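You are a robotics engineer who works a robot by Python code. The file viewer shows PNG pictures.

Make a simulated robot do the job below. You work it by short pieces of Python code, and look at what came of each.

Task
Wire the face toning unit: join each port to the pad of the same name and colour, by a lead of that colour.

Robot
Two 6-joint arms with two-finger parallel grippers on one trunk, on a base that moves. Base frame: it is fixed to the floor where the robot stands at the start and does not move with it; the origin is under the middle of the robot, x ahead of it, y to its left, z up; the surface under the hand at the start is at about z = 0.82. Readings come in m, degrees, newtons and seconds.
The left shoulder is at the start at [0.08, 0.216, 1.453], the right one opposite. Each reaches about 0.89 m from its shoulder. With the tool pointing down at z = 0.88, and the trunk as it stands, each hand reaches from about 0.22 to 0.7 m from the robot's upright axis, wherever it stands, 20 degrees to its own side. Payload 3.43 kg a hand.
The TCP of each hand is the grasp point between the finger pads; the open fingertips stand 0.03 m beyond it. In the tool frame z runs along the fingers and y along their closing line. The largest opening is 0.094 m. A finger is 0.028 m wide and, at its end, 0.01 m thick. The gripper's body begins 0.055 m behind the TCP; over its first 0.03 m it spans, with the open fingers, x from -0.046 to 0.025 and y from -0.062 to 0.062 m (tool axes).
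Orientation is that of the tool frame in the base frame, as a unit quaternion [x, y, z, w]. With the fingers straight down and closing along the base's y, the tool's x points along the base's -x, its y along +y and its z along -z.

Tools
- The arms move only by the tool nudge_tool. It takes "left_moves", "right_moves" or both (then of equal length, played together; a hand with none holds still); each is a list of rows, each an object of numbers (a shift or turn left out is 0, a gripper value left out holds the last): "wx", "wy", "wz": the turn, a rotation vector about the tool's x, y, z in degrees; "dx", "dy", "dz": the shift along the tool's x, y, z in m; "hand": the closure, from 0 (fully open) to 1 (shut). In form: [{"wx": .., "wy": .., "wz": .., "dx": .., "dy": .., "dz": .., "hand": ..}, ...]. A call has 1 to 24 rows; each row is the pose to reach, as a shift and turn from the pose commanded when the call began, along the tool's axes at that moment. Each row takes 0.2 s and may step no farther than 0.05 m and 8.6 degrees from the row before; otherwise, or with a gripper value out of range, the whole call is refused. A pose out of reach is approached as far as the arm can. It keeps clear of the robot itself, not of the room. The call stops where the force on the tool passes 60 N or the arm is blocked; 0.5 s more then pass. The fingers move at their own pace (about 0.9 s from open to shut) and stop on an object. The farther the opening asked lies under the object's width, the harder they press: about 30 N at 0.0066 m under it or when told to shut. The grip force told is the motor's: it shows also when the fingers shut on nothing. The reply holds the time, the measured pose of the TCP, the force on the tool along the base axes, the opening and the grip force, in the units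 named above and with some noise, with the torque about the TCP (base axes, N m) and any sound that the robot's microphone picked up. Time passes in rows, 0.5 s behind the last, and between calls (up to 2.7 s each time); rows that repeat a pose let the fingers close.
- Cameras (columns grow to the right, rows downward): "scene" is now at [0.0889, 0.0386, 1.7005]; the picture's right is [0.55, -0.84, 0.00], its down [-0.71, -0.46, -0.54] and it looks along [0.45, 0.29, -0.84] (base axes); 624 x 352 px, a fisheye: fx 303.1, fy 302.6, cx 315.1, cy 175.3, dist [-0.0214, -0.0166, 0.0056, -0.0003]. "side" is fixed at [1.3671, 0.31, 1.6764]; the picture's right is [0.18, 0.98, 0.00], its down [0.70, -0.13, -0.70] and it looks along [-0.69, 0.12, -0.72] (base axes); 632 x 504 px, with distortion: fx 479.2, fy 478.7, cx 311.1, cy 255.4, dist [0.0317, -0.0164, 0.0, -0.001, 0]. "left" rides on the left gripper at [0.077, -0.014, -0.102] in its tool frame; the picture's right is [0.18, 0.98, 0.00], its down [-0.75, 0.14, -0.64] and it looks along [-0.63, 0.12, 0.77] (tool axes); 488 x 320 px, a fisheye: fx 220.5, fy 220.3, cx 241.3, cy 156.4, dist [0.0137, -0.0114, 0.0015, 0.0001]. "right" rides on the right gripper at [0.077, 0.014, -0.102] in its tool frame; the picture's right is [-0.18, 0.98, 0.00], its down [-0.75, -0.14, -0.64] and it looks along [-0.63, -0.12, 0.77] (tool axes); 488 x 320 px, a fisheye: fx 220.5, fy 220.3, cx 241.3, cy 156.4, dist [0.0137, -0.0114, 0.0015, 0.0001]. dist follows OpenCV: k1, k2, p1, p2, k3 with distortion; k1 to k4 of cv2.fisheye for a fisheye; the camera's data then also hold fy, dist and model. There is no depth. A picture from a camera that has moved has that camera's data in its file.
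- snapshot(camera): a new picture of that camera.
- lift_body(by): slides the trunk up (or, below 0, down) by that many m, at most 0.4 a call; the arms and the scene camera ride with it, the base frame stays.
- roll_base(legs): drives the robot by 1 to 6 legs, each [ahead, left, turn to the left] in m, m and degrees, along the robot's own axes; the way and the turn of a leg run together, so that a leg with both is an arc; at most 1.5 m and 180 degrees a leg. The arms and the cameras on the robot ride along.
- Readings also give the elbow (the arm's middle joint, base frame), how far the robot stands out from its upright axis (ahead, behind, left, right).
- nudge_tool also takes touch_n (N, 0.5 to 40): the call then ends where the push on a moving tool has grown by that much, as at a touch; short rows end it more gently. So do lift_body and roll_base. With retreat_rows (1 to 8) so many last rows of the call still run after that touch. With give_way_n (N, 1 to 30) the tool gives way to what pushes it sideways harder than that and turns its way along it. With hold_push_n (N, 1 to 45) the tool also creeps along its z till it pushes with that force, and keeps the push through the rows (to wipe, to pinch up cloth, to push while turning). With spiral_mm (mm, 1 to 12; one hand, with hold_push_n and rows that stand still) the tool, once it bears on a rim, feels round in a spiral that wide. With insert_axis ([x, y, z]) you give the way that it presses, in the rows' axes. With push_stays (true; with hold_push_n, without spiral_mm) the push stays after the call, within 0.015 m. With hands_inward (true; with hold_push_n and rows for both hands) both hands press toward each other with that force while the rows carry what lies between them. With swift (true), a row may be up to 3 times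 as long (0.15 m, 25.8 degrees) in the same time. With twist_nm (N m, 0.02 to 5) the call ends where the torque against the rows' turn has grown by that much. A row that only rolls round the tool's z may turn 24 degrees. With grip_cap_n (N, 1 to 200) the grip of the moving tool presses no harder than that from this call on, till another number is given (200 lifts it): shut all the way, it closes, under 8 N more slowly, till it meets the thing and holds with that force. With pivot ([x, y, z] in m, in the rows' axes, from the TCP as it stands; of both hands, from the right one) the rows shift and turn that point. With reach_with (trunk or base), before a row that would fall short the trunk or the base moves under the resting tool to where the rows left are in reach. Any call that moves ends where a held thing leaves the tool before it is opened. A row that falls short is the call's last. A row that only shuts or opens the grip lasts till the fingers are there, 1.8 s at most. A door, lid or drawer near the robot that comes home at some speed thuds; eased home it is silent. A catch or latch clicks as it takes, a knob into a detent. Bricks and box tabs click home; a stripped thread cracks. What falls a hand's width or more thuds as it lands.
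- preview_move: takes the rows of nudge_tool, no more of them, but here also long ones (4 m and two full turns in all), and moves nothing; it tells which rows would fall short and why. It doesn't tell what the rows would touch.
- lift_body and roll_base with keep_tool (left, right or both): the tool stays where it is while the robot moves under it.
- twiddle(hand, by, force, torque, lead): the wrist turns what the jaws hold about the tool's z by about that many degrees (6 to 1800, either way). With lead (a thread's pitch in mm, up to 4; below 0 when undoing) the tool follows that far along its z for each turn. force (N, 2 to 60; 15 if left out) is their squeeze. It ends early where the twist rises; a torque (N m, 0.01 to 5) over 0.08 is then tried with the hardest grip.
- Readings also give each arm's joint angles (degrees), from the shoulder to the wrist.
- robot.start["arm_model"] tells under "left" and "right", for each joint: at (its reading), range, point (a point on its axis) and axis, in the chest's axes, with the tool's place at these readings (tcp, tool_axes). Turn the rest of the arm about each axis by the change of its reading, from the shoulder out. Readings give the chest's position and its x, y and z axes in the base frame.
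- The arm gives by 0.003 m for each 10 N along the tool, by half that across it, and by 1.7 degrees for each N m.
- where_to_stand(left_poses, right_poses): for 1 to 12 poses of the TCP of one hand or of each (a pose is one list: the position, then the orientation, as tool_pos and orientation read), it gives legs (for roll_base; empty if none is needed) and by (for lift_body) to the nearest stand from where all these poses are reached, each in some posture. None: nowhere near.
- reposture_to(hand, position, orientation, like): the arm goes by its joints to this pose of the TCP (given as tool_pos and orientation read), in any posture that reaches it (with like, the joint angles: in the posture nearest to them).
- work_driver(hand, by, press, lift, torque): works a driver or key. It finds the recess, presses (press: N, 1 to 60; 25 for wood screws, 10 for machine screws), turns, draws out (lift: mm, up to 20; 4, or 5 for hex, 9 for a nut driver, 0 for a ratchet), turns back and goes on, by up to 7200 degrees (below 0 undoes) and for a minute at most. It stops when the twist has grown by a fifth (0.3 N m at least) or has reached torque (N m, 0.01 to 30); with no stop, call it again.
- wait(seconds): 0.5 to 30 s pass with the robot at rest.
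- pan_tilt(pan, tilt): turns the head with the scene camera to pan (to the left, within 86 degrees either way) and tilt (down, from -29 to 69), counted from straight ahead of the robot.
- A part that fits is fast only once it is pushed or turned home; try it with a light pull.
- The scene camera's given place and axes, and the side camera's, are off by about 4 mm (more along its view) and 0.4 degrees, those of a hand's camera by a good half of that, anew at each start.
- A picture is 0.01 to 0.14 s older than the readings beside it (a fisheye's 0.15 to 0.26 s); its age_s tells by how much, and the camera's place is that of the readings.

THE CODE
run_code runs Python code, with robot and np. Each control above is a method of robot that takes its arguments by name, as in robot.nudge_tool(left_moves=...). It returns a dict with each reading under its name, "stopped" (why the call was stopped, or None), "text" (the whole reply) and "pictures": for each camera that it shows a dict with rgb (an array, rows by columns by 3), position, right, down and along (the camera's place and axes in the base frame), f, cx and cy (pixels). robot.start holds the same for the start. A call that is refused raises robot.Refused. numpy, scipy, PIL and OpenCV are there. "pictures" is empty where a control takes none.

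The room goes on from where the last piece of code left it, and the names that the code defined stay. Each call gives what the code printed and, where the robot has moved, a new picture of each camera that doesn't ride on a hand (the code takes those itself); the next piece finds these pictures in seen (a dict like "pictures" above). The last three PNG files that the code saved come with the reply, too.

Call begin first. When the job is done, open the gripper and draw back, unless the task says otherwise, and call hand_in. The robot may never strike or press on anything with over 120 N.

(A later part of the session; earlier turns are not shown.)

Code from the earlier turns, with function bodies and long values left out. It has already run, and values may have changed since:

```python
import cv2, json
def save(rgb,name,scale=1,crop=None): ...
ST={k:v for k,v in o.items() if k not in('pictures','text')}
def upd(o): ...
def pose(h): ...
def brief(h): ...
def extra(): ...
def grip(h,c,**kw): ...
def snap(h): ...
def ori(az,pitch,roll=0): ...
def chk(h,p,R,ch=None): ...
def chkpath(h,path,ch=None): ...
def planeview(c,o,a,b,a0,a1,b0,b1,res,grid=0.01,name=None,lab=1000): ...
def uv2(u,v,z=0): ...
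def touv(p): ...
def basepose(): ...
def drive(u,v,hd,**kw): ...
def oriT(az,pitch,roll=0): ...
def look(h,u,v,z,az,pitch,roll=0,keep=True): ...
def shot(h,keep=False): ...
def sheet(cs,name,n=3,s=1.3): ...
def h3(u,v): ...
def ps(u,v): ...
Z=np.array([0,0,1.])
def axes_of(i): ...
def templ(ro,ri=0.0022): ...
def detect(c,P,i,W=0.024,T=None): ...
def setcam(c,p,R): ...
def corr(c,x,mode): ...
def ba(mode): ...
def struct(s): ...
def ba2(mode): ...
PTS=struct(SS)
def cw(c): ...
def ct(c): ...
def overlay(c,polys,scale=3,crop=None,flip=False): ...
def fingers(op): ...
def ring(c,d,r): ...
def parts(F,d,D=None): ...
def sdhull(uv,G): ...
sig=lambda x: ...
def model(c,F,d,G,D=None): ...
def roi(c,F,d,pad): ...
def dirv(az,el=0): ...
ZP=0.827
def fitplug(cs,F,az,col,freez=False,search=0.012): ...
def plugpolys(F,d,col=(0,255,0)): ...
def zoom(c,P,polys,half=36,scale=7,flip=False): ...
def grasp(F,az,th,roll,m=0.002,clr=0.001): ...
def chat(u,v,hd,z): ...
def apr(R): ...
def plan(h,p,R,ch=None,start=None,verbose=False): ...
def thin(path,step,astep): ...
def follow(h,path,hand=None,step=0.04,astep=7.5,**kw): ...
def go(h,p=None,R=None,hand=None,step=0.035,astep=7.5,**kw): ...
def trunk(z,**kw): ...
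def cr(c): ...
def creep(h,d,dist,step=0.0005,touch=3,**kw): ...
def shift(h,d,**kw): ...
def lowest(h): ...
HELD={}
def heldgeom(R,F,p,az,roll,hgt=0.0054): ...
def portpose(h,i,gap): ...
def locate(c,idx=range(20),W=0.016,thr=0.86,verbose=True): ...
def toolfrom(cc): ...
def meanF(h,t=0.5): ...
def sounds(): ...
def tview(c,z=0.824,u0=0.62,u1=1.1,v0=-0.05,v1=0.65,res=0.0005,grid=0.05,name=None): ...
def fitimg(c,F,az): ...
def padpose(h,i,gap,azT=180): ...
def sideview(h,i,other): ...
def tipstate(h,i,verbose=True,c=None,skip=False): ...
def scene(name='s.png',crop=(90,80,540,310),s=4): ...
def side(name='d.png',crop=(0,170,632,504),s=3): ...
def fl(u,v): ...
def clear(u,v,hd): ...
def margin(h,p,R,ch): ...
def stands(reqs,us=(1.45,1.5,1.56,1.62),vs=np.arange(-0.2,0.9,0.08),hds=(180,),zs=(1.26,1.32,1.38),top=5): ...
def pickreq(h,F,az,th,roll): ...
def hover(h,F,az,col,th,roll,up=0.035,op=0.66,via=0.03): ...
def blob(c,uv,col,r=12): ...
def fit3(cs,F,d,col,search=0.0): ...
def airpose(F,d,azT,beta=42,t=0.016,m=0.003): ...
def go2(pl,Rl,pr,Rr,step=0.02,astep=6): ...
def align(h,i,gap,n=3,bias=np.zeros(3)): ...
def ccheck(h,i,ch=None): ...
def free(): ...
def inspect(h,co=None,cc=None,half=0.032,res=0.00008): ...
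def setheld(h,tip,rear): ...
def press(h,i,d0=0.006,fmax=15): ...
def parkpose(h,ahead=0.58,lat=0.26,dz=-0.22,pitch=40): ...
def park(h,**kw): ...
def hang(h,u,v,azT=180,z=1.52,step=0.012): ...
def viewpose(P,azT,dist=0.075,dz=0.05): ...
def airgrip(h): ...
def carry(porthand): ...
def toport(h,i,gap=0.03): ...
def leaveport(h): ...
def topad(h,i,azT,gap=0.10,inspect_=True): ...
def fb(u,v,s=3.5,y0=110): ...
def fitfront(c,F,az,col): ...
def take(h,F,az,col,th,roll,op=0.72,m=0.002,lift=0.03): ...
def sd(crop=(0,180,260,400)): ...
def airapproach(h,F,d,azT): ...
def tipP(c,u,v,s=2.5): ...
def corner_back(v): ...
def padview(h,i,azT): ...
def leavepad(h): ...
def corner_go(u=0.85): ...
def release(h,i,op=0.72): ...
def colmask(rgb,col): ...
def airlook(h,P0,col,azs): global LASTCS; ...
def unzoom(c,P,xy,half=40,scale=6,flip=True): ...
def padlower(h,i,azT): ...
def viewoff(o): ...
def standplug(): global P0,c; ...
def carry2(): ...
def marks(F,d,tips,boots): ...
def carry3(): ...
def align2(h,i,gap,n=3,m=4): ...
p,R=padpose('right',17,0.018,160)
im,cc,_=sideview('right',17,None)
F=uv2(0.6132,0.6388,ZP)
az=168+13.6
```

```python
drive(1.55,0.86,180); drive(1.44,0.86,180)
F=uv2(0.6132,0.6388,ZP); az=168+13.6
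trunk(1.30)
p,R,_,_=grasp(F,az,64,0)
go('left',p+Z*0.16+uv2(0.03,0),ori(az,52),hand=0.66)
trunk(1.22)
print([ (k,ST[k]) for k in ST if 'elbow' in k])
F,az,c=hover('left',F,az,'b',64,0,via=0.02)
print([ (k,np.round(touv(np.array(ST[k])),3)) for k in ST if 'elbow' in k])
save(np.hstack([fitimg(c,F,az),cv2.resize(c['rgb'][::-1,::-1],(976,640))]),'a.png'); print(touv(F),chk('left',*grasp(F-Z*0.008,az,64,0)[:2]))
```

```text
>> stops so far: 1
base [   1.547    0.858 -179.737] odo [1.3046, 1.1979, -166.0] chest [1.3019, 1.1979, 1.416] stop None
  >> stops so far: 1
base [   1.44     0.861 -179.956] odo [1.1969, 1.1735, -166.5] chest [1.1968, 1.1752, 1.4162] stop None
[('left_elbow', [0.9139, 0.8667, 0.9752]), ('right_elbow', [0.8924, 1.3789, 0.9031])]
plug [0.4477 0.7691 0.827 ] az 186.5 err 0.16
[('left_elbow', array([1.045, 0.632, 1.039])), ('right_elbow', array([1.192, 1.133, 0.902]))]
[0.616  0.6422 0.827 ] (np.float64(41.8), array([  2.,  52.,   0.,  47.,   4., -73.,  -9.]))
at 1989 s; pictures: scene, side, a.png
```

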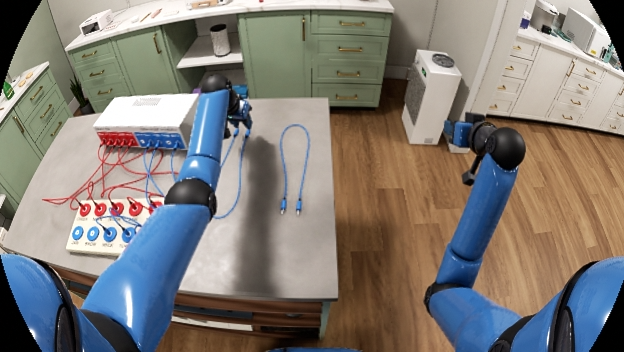

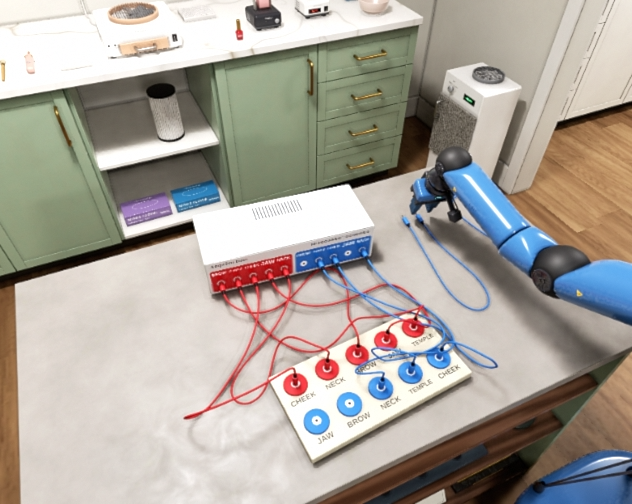

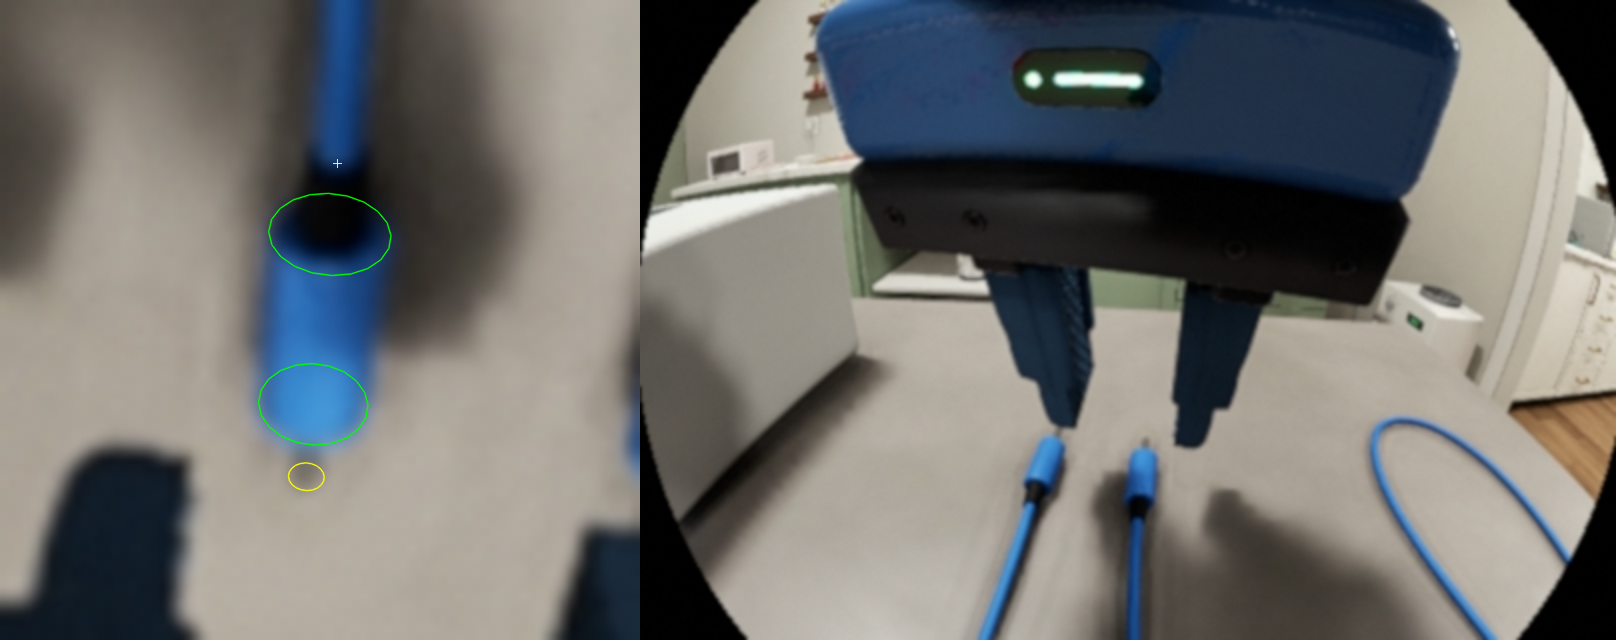

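```python
trunk(1.185,keep_tool='left')
print(chk('left',*grasp(F-Z*0.008,az,68,0)[:2]))
F,az,c=hover('left',F,az,'b',68,0,via=0)
save(take('left',F,az,'b',68,0,m=0.003),'a.png')
print([ (k,np.round(touv(np.array(ST[k])),3)) for k in ST if 'elbow' in k])
```

```text
(np.float64(36.6), array([  1.,  57.,   0.,  43.,   3., -78.,  -8.]))
plug [0.4485 0.7695 0.827 ] az 186.1 err 0.14
touch at 0.8211 stopped [-0.7, -0.5, 0.6]
  >> left_mean force: [-0.18, -0.08, -0.18] | right_mean force: [0.0, -0.06, -0.19] | left joints allow a turn about the tool's z of: [160.0, -180.0] | stops so far: 1
left t 1998.9 pos [0.475, 0.7723, 0.8542] F [0.2, -0.7, -0.4] open 0.0107 grip 30.4 q [1.3, 57.0, 0.0, 43.4, 3.5, -78.9, -8.8] stop: None
held (array([-0.0172,  0.    ,  0.0368]), array([-0.9276,  0.    ,  0.3737])) daz -0.1 err 0.19 front 1.4 moved [-2.7 -0.1  0. ]
[('left_elbow', array([1.034, 0.634, 1.027])), ('right_elbow', array([1.193, 1.133, 0.87 ]))]
at 2001 s; pictures: scene, side, a.png
```

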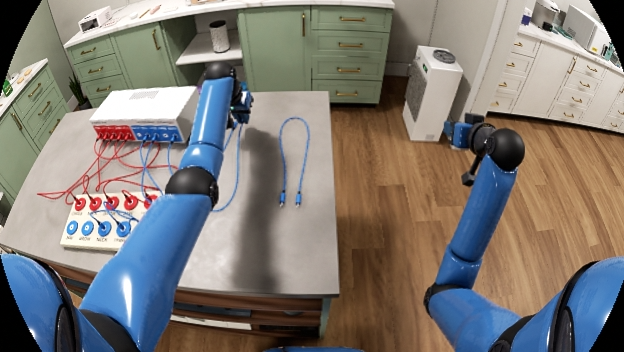

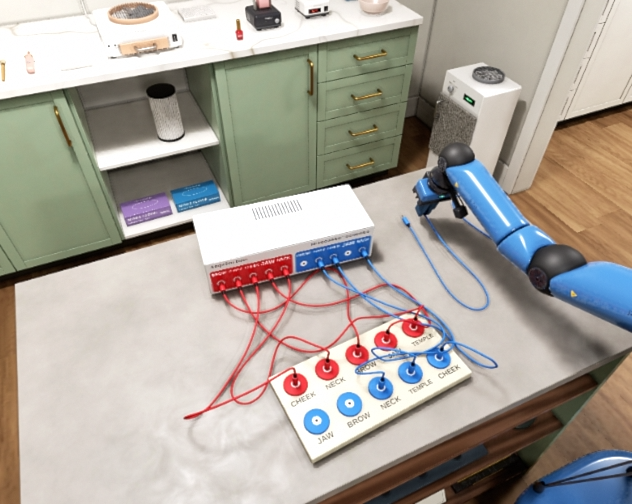

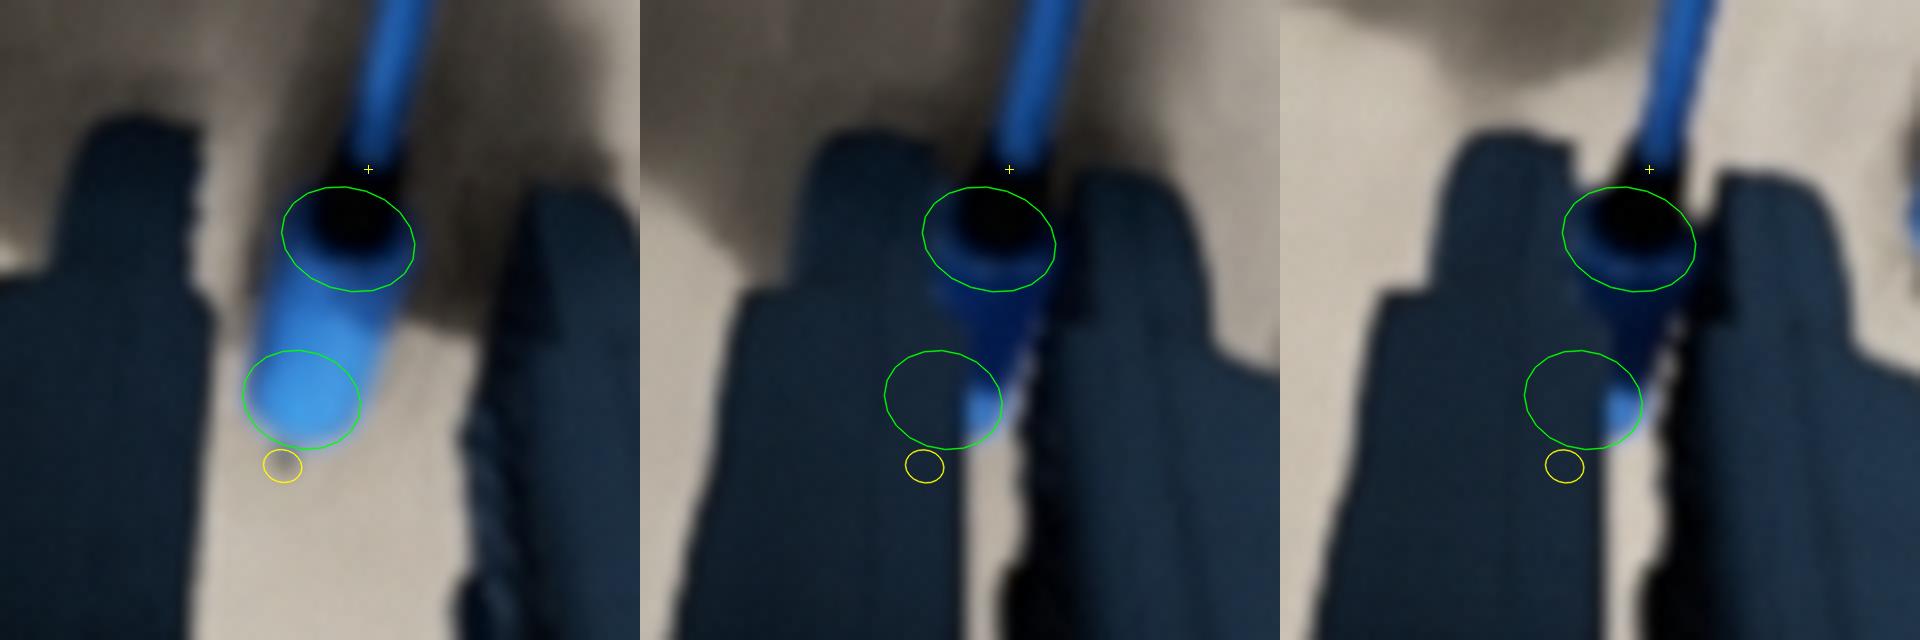

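```python
f,dd=HELD['left']; HELD['left']=(f-dd*0.0012,dd)
trunk(1.30)
go('left',uv2(0.72,0.66,1.06),oriT(178,48),step=0.012)
trunk(1.45)
go('left',uv2(0.78,0.66,1.30),oriT(180,10),step=0.012)
c=scene('b.png',s=3)
go('left',uv2(0.82,0.67,1.45),oriT(180,-20),step=0.012)
go('left',*hang('left',0.83,0.67,180,1.59),step=0.012)
c=scene('c.png',s=3,crop=(90,40,540,310)); brief('left')
```

```text
left t 2018.0 pos [0.6779, 0.8541, 1.5769] F [0.3, -0.5, 0.0] open 0.0107 grip 29.7 q [-4.8, 38.0, 0.0, 137.6, -5.1, -63.6, 0.5] stop: None
at 2018 s; pictures: scene, side, b.png, c.png
```

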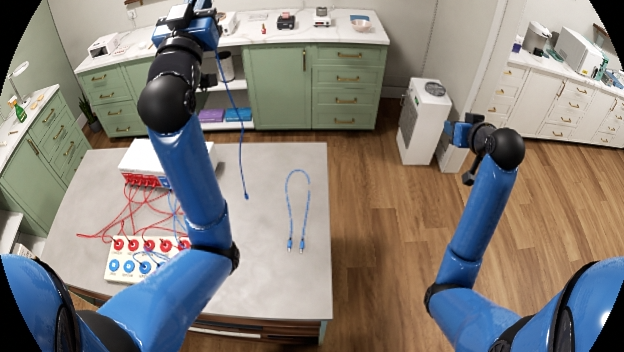

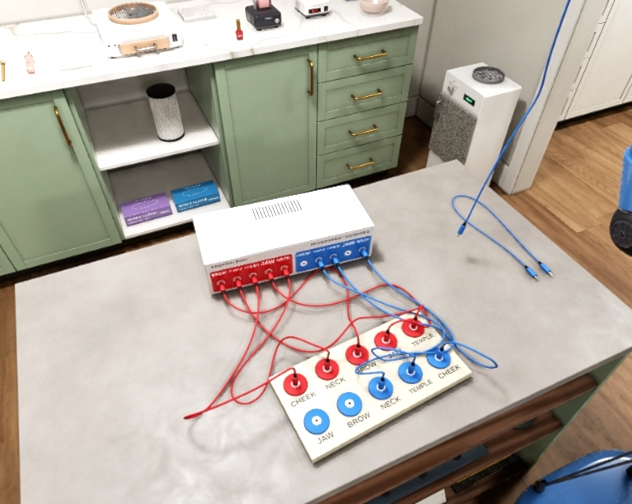

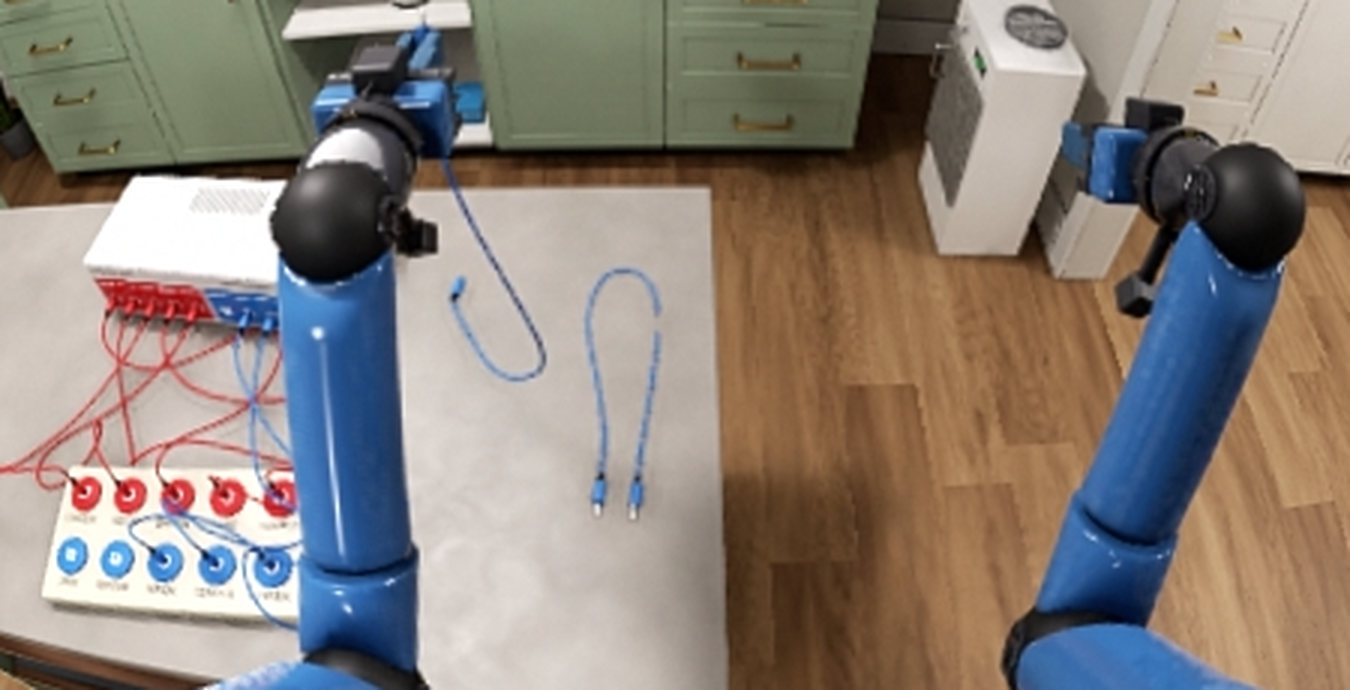

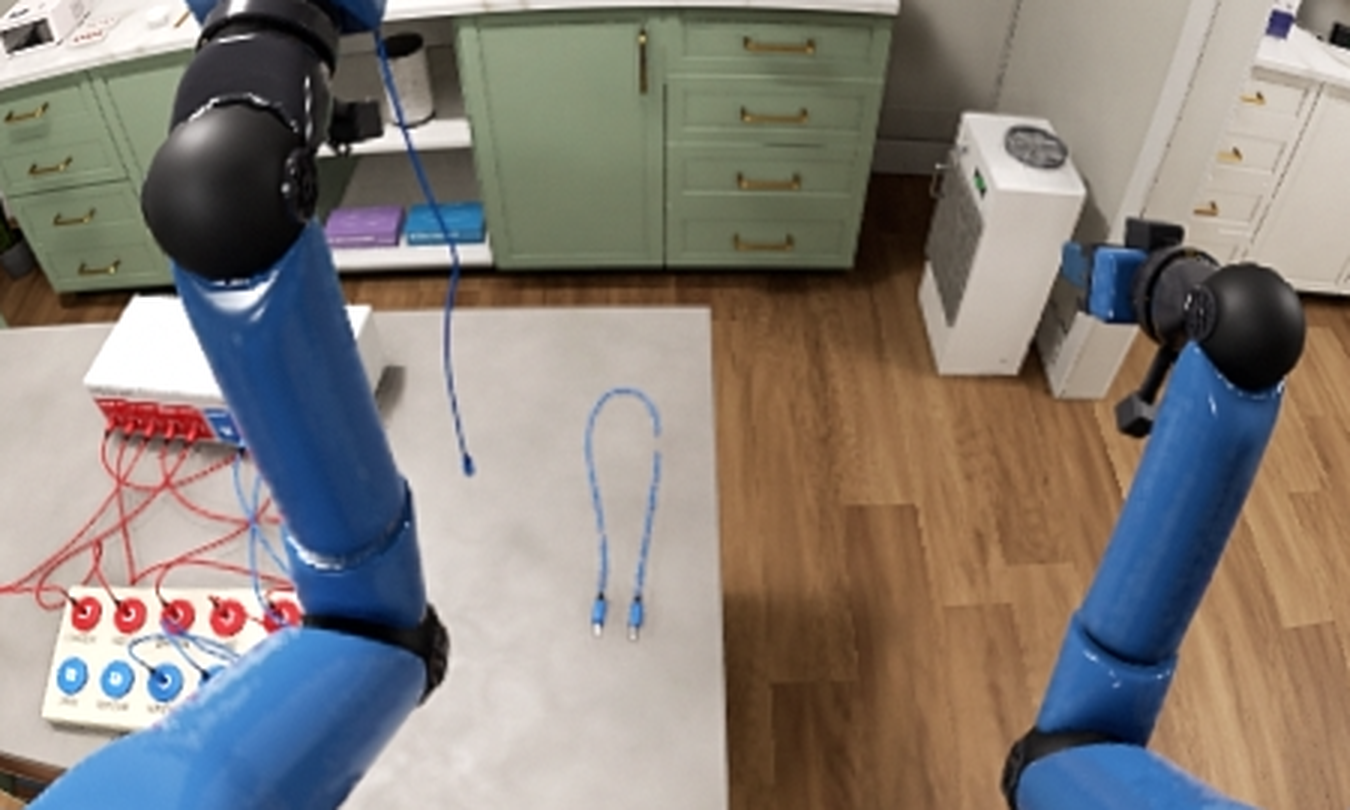

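```python
go('left',*hang('left',0.85,0.84,180,1.60),step=0.012)
drive(1.62,0.70,180)
go('left',*hang('left',1.04,0.71,180,1.59),step=0.01)
upd(robot.wait(seconds=4))
go('left',*hang('left',1.04,0.71,180,1.519),step=0.006)
P0=uv2(1.04,0.71,0.847)
go('right',*viewpose(P0+Z*0.10,195,0.12),hand=0.0)
go('right',*viewpose(P0,190,0.09),step=0.02)
c=shot('right'); save(c['rgb'][::-1,::-1],'a.png',2.5)
```

```text
>> stops so far: 1
base [  1.621   0.699 179.897] odo [1.4095, 1.0668, -166.5] chest [1.4109, 1.0606, 1.4487] stop None
at 2044 s; pictures: scene, side, a.png
```

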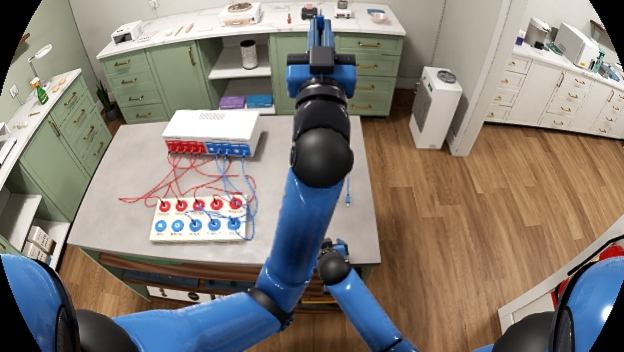

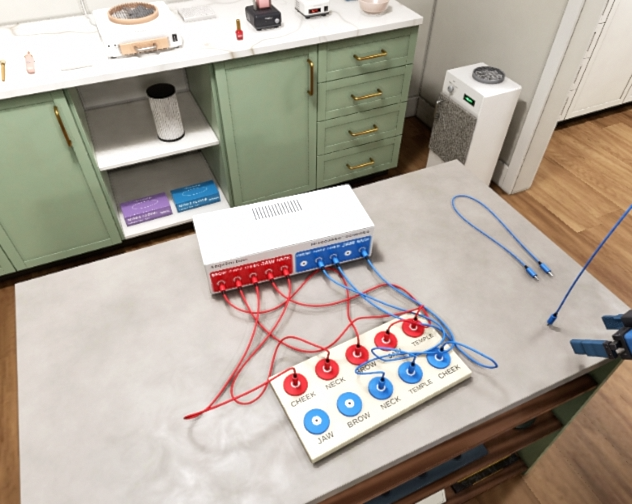

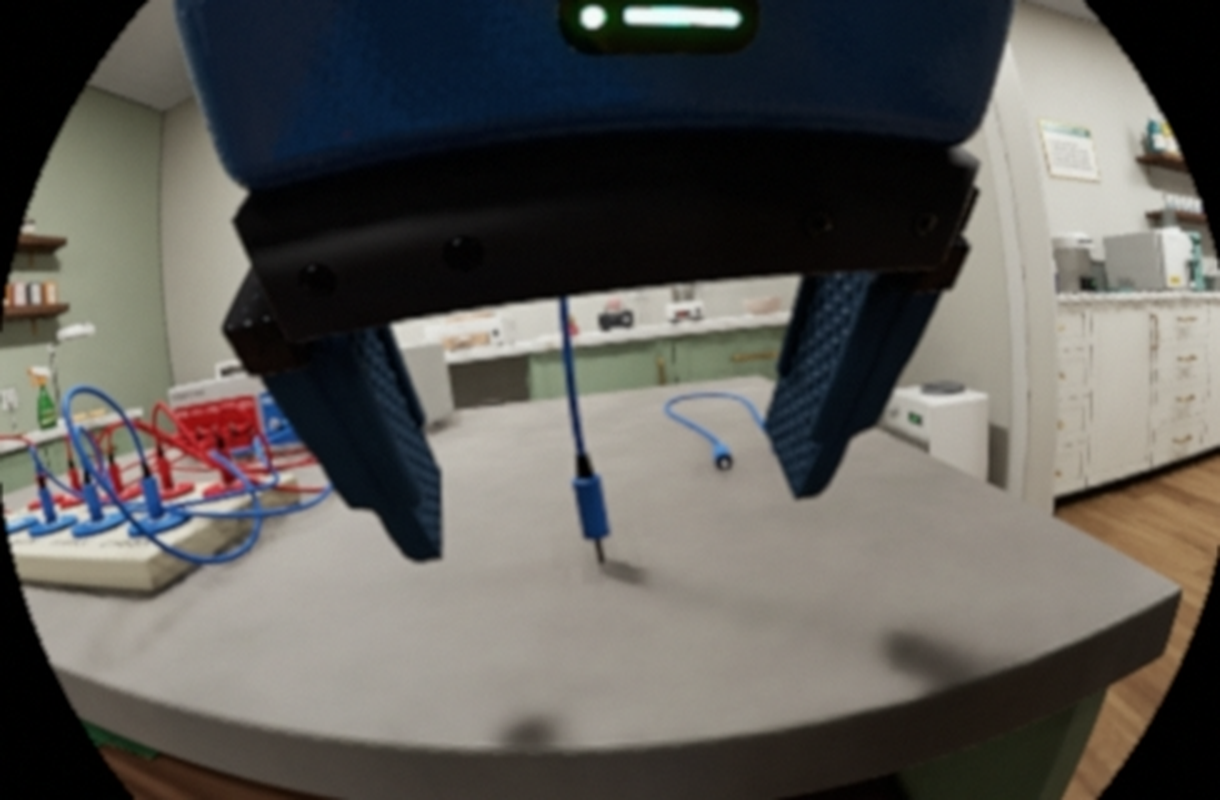

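```python
P0=tipP(c,602,562); print(touv(P0))
F,d,im=airlook('right',P0,'B',(166,210))
save(im[:,:960],'a.png')
```

```text
[1.0347 0.7064 0.847 ]
[1.0362 0.7068 0.847 ] [array([-0.8, -2.6]), array([0. , 2.8])]
F [1.0368 0.7072 0.8354] d [ 0.0429  0.0497 -0.9978] err 0.12
at 2048 s; pictures: scene, side, a.png
```

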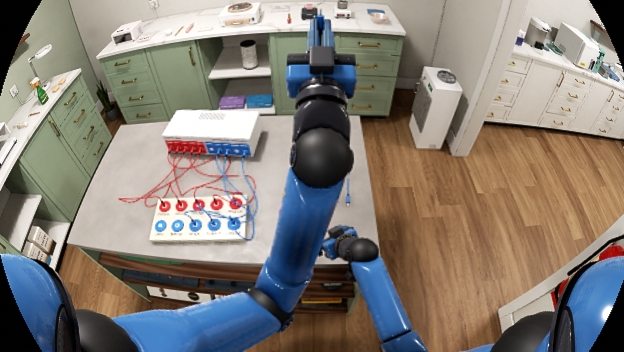

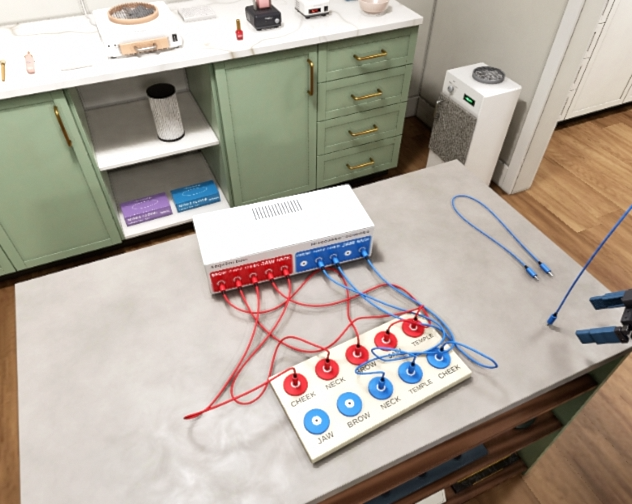

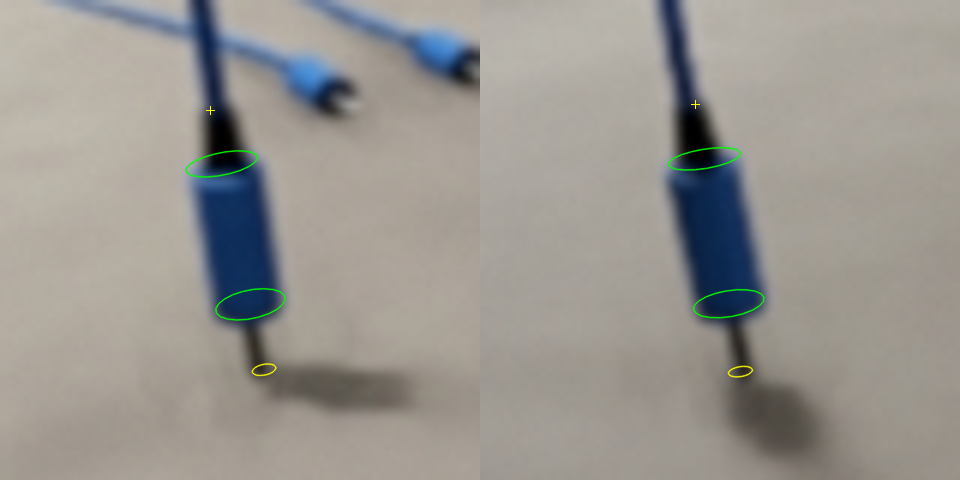

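```python
F,d=marks(F,d,[(260,377),(263,378)],[(216,111),(212,109)])
save(airapproach('right',F+Z*0.0005,d,185),'a.png',0.8)
```

```text
[1.0359 0.7075 0.8208] [array([-0., -0.]), array([-0.,  0.])] [array([-0.1, -0.2]), array([0. , 0.3])] 0.04856545983594793 [-0.027   0.0345 -0.999 ]
at 2051 s; pictures: scene, side, a.png
```

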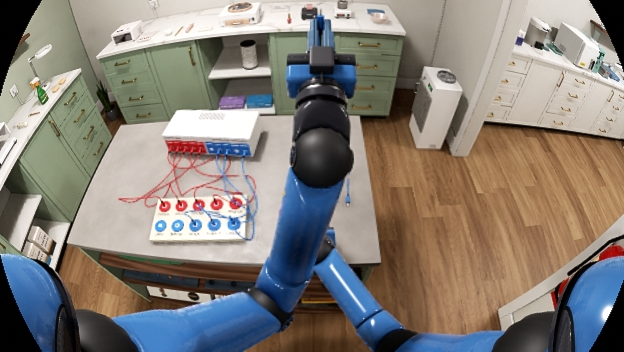

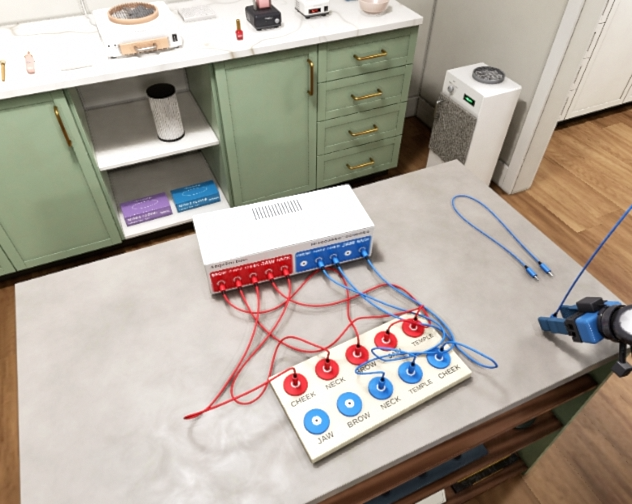

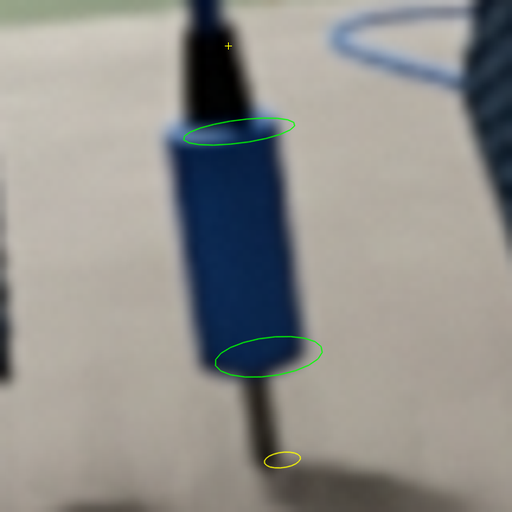

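```python
shift('right',uv2(0,-0.0016,0))
save(airgrip('right'),'a.png',0.8)
carry3()
print(np.round(touv(PTS[8]),3)); ccheck('left',8,chat(1.44,0.49,180,1.25))
drive(1.58,0.49,180); drive(1.44,0.49,180)
c=scene('b.png',s=3,crop=(90,40,540,310))
```

```text
>> left_mean force: [0.09, 0.12, -0.34] | right_mean force: [-0.02, 0.16, -0.14] | right joints allow a turn about the tool's z of: [130.0, -210.0] | stops so far: 1
right t 2053.6 pos [0.8587, 0.9353, 0.8699] F [-0.8, 1.3, 0.7] open 0.01 grip 30.1 q [-30.7, 8.2, 0.0, 73.8, -27.8, -44.5, 38.1] stop: None
[0.694 0.39  0.859]
at depth (np.float64(26.8), array([-11.,  41.,   0.,  69.,  -2., -88.,   5.])) hover (np.float64(17.8), array([-11.,  30.,   0.,  89.,  -2., -97.,   5.]))
  >> stops so far: 1
base [   1.579    0.485 -179.99 ] odo [1.4213, 0.8448, -166.6] chest [1.4205, 0.8428, 1.4487] stop None
  >> stops so far: 1
base [   1.44     0.494 -179.943] odo [1.2882, 0.8183, -166.3] chest [1.2839, 0.8189, 1.4484] stop None
at 2067 s; pictures: scene, side, a.png, b.png
```

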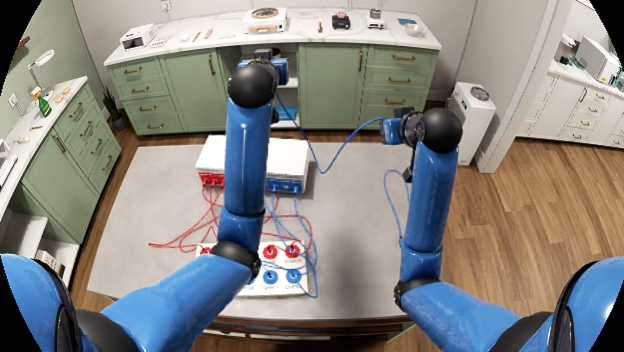

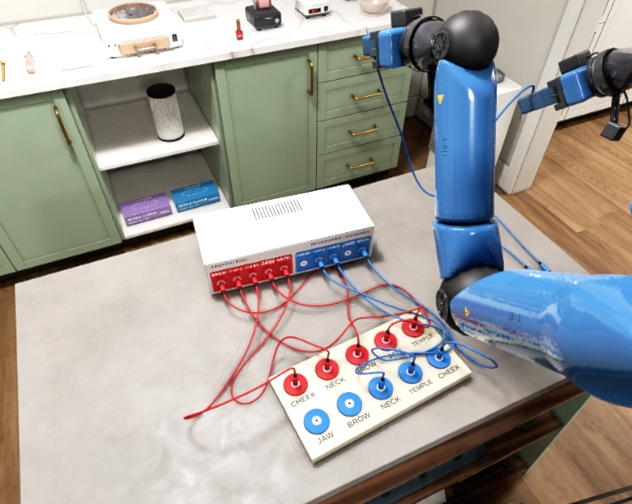

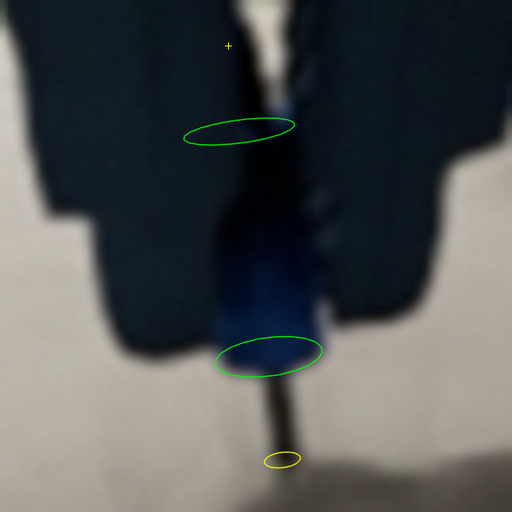

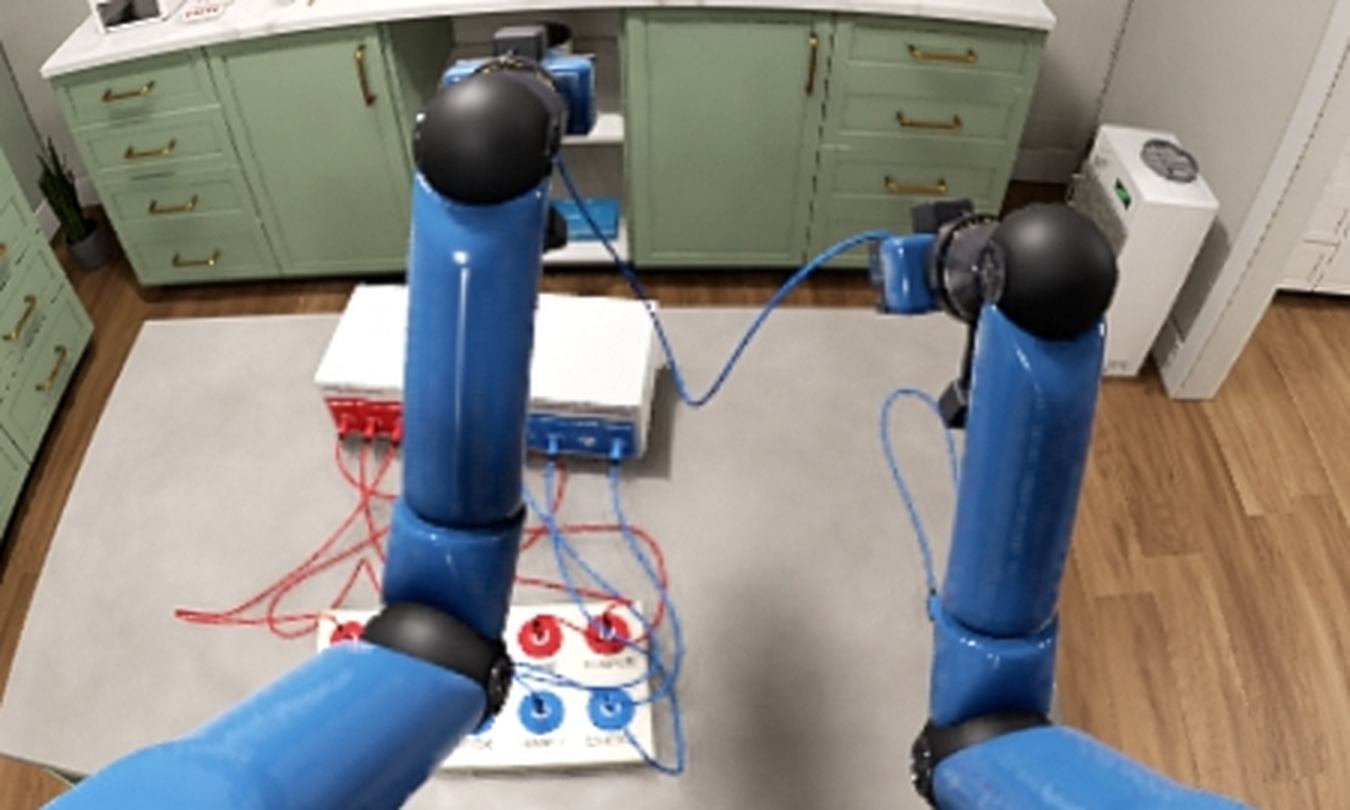

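```python
trunk(1.33)
go('right',uv2(0.82,0.67,1.22),oriT(192,36),step=0.015)
trunk(1.25)
save(toport('left',8),'a.png',0.9); print(meanF('left'))
```

```text
at depth (np.float64(27.2), array([-10.,  42.,   0.,  68.,  -2., -88.,   4.])) hover (np.float64(18.0), array([-11.,  30.,   0.,  88.,  -2., -97.,   5.]))
sockets [5] shift mm [ 0.  -0.4  0.5] rms px 0.01
gap 30.0 lateral [ 0.1 -0.7 -2.3] tilt 0.2
[ 0.2   0.16 -0.53]
at 2080 s; pictures: scene, side, a.png
```

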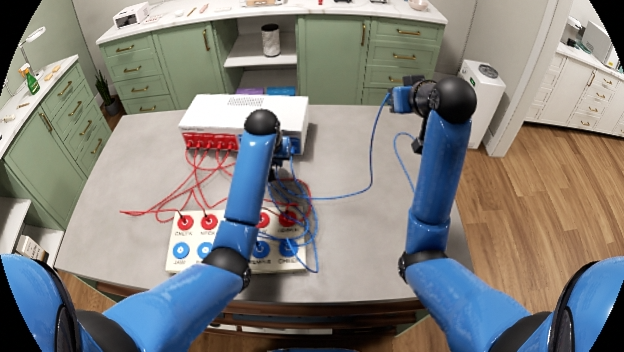

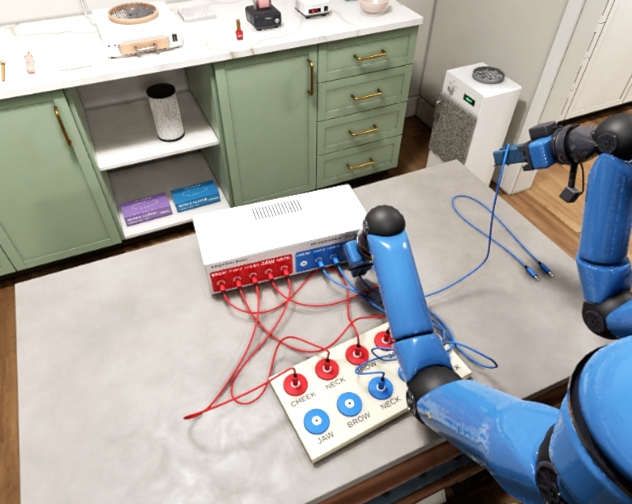

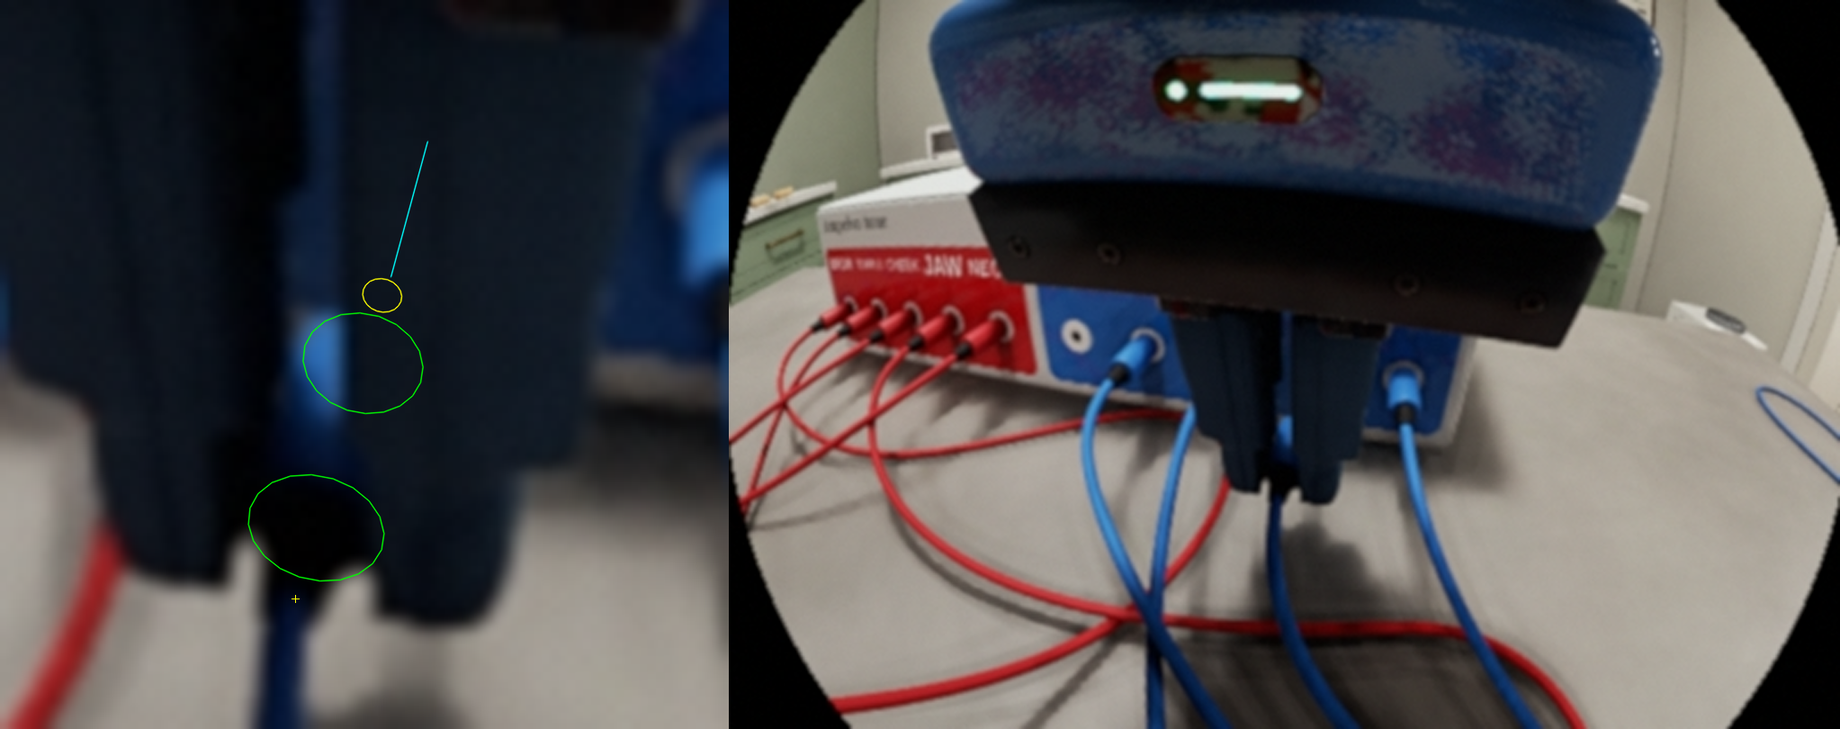

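```python
align('left',8,0.006,4)
ok=press('left',8)
c=shot('left'); save(c['rgb'][::-1,::-1],'a.png',2)
```

```text
sockets [5] shift mm [ 0.2  0.  -0.4] rms px 0.01
gap 30.5 lateral [ 0.  -0.3 -1.8] tilt 0.2
sockets [5] shift mm [ 0.1 -0.4  0.4] rms px 0.01
gap 6.4 lateral [ 0.  -0.2  0.3] tilt 0.2
sockets [5] shift mm [ 0.4 -0.3 -0.2] rms px 0.01
gap 6.2 lateral [-0.1  0.5  0. ] tilt 0.2
sockets [5] shift mm [ 0.4 -0.3 -0.2] rms px 0.01
gap 6.2 lateral [-0.1  0.5  0. ] tilt 0.2
  enter gap -2.9 Fn 4.0 side [-0.1  0.4  0.6]  []
  push gap -7.9 Fn 9.4 side [-0.1  0.5  1. ]  []
  push gap -12.1 Fn 4.8 side [-0.   0.2  0.8] touch ['heard: snap']
  ease gap -12.1 Fn 1.3 side [-0.1  0.6  0.5]  []
  ease gap -12.3 Fn -1.6 side [ 0.1 -0.4  1.2]  []
HOLDS
at 2103 s; pictures: scene, side, a.png
```

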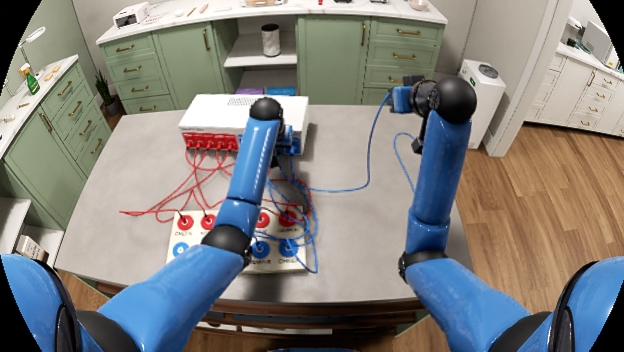

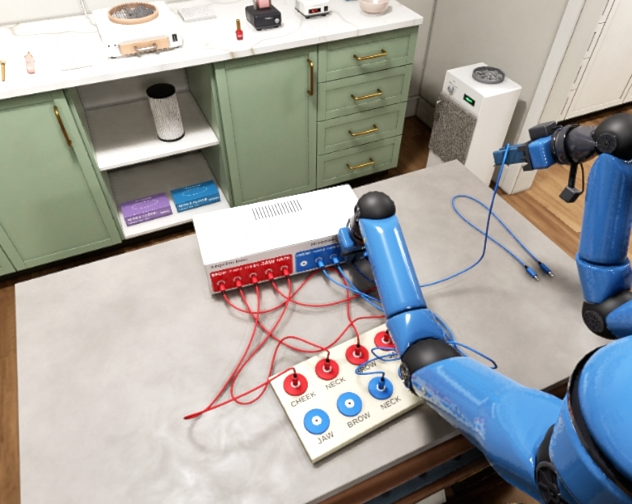

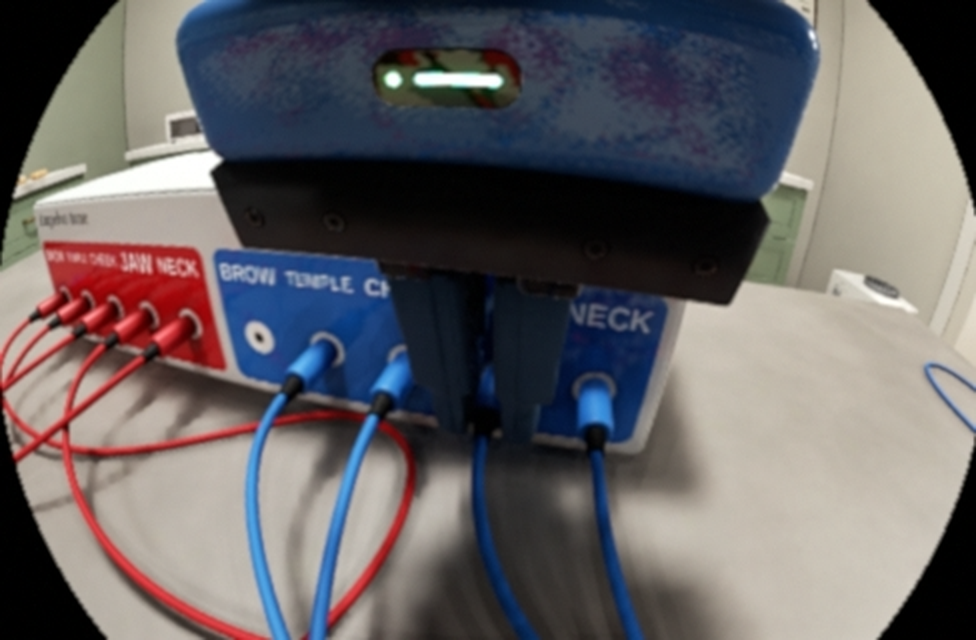

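```python
save(release('left',8,0.78),'a.png',0.8)
leaveport('left')
park('left',ahead=0.64,lat=0.30,dz=-0.14,pitch=35)
go('right',uv2(0.78,0.60,1.10),oriT(185,42),step=0.012)
trunk(1.38)
print(touv(pose('right')[0]),meanF('right'))
drive(1.52,0.30,180)
print(touv(pose('right')[0]),meanF('right'))
c=side('b.png',crop=(180,150,560,460),s=3)
drive(1.53,0.10,180)
print(touv(pose('right')[0]),meanF('right'))
c=scene('c.png',s=4,crop=(200,80,500,290))
```

```text
released 8 []
[0.7798 0.6013 1.2286] [ 0.18 -0.14 -0.13]
  >> stops so far: 1
base [   1.52     0.299 -179.932] odo [1.408, 0.6472, -166.3] chest [1.4069, 0.6475, 1.3795] stop None
[0.8572 0.4059 1.2294] [0.04 0.25 0.13]
  >> stops so far: 1
base [  1.528   0.101 179.88 ] odo [1.461, 0.453, -166.5] chest [1.4611, 0.4571, 1.379] stop None
[0.8658 0.2087 1.2294] [0.01 0.08 0.2 ]
at 2122 s; pictures: scene, side, a.png, b.png, c.png
```

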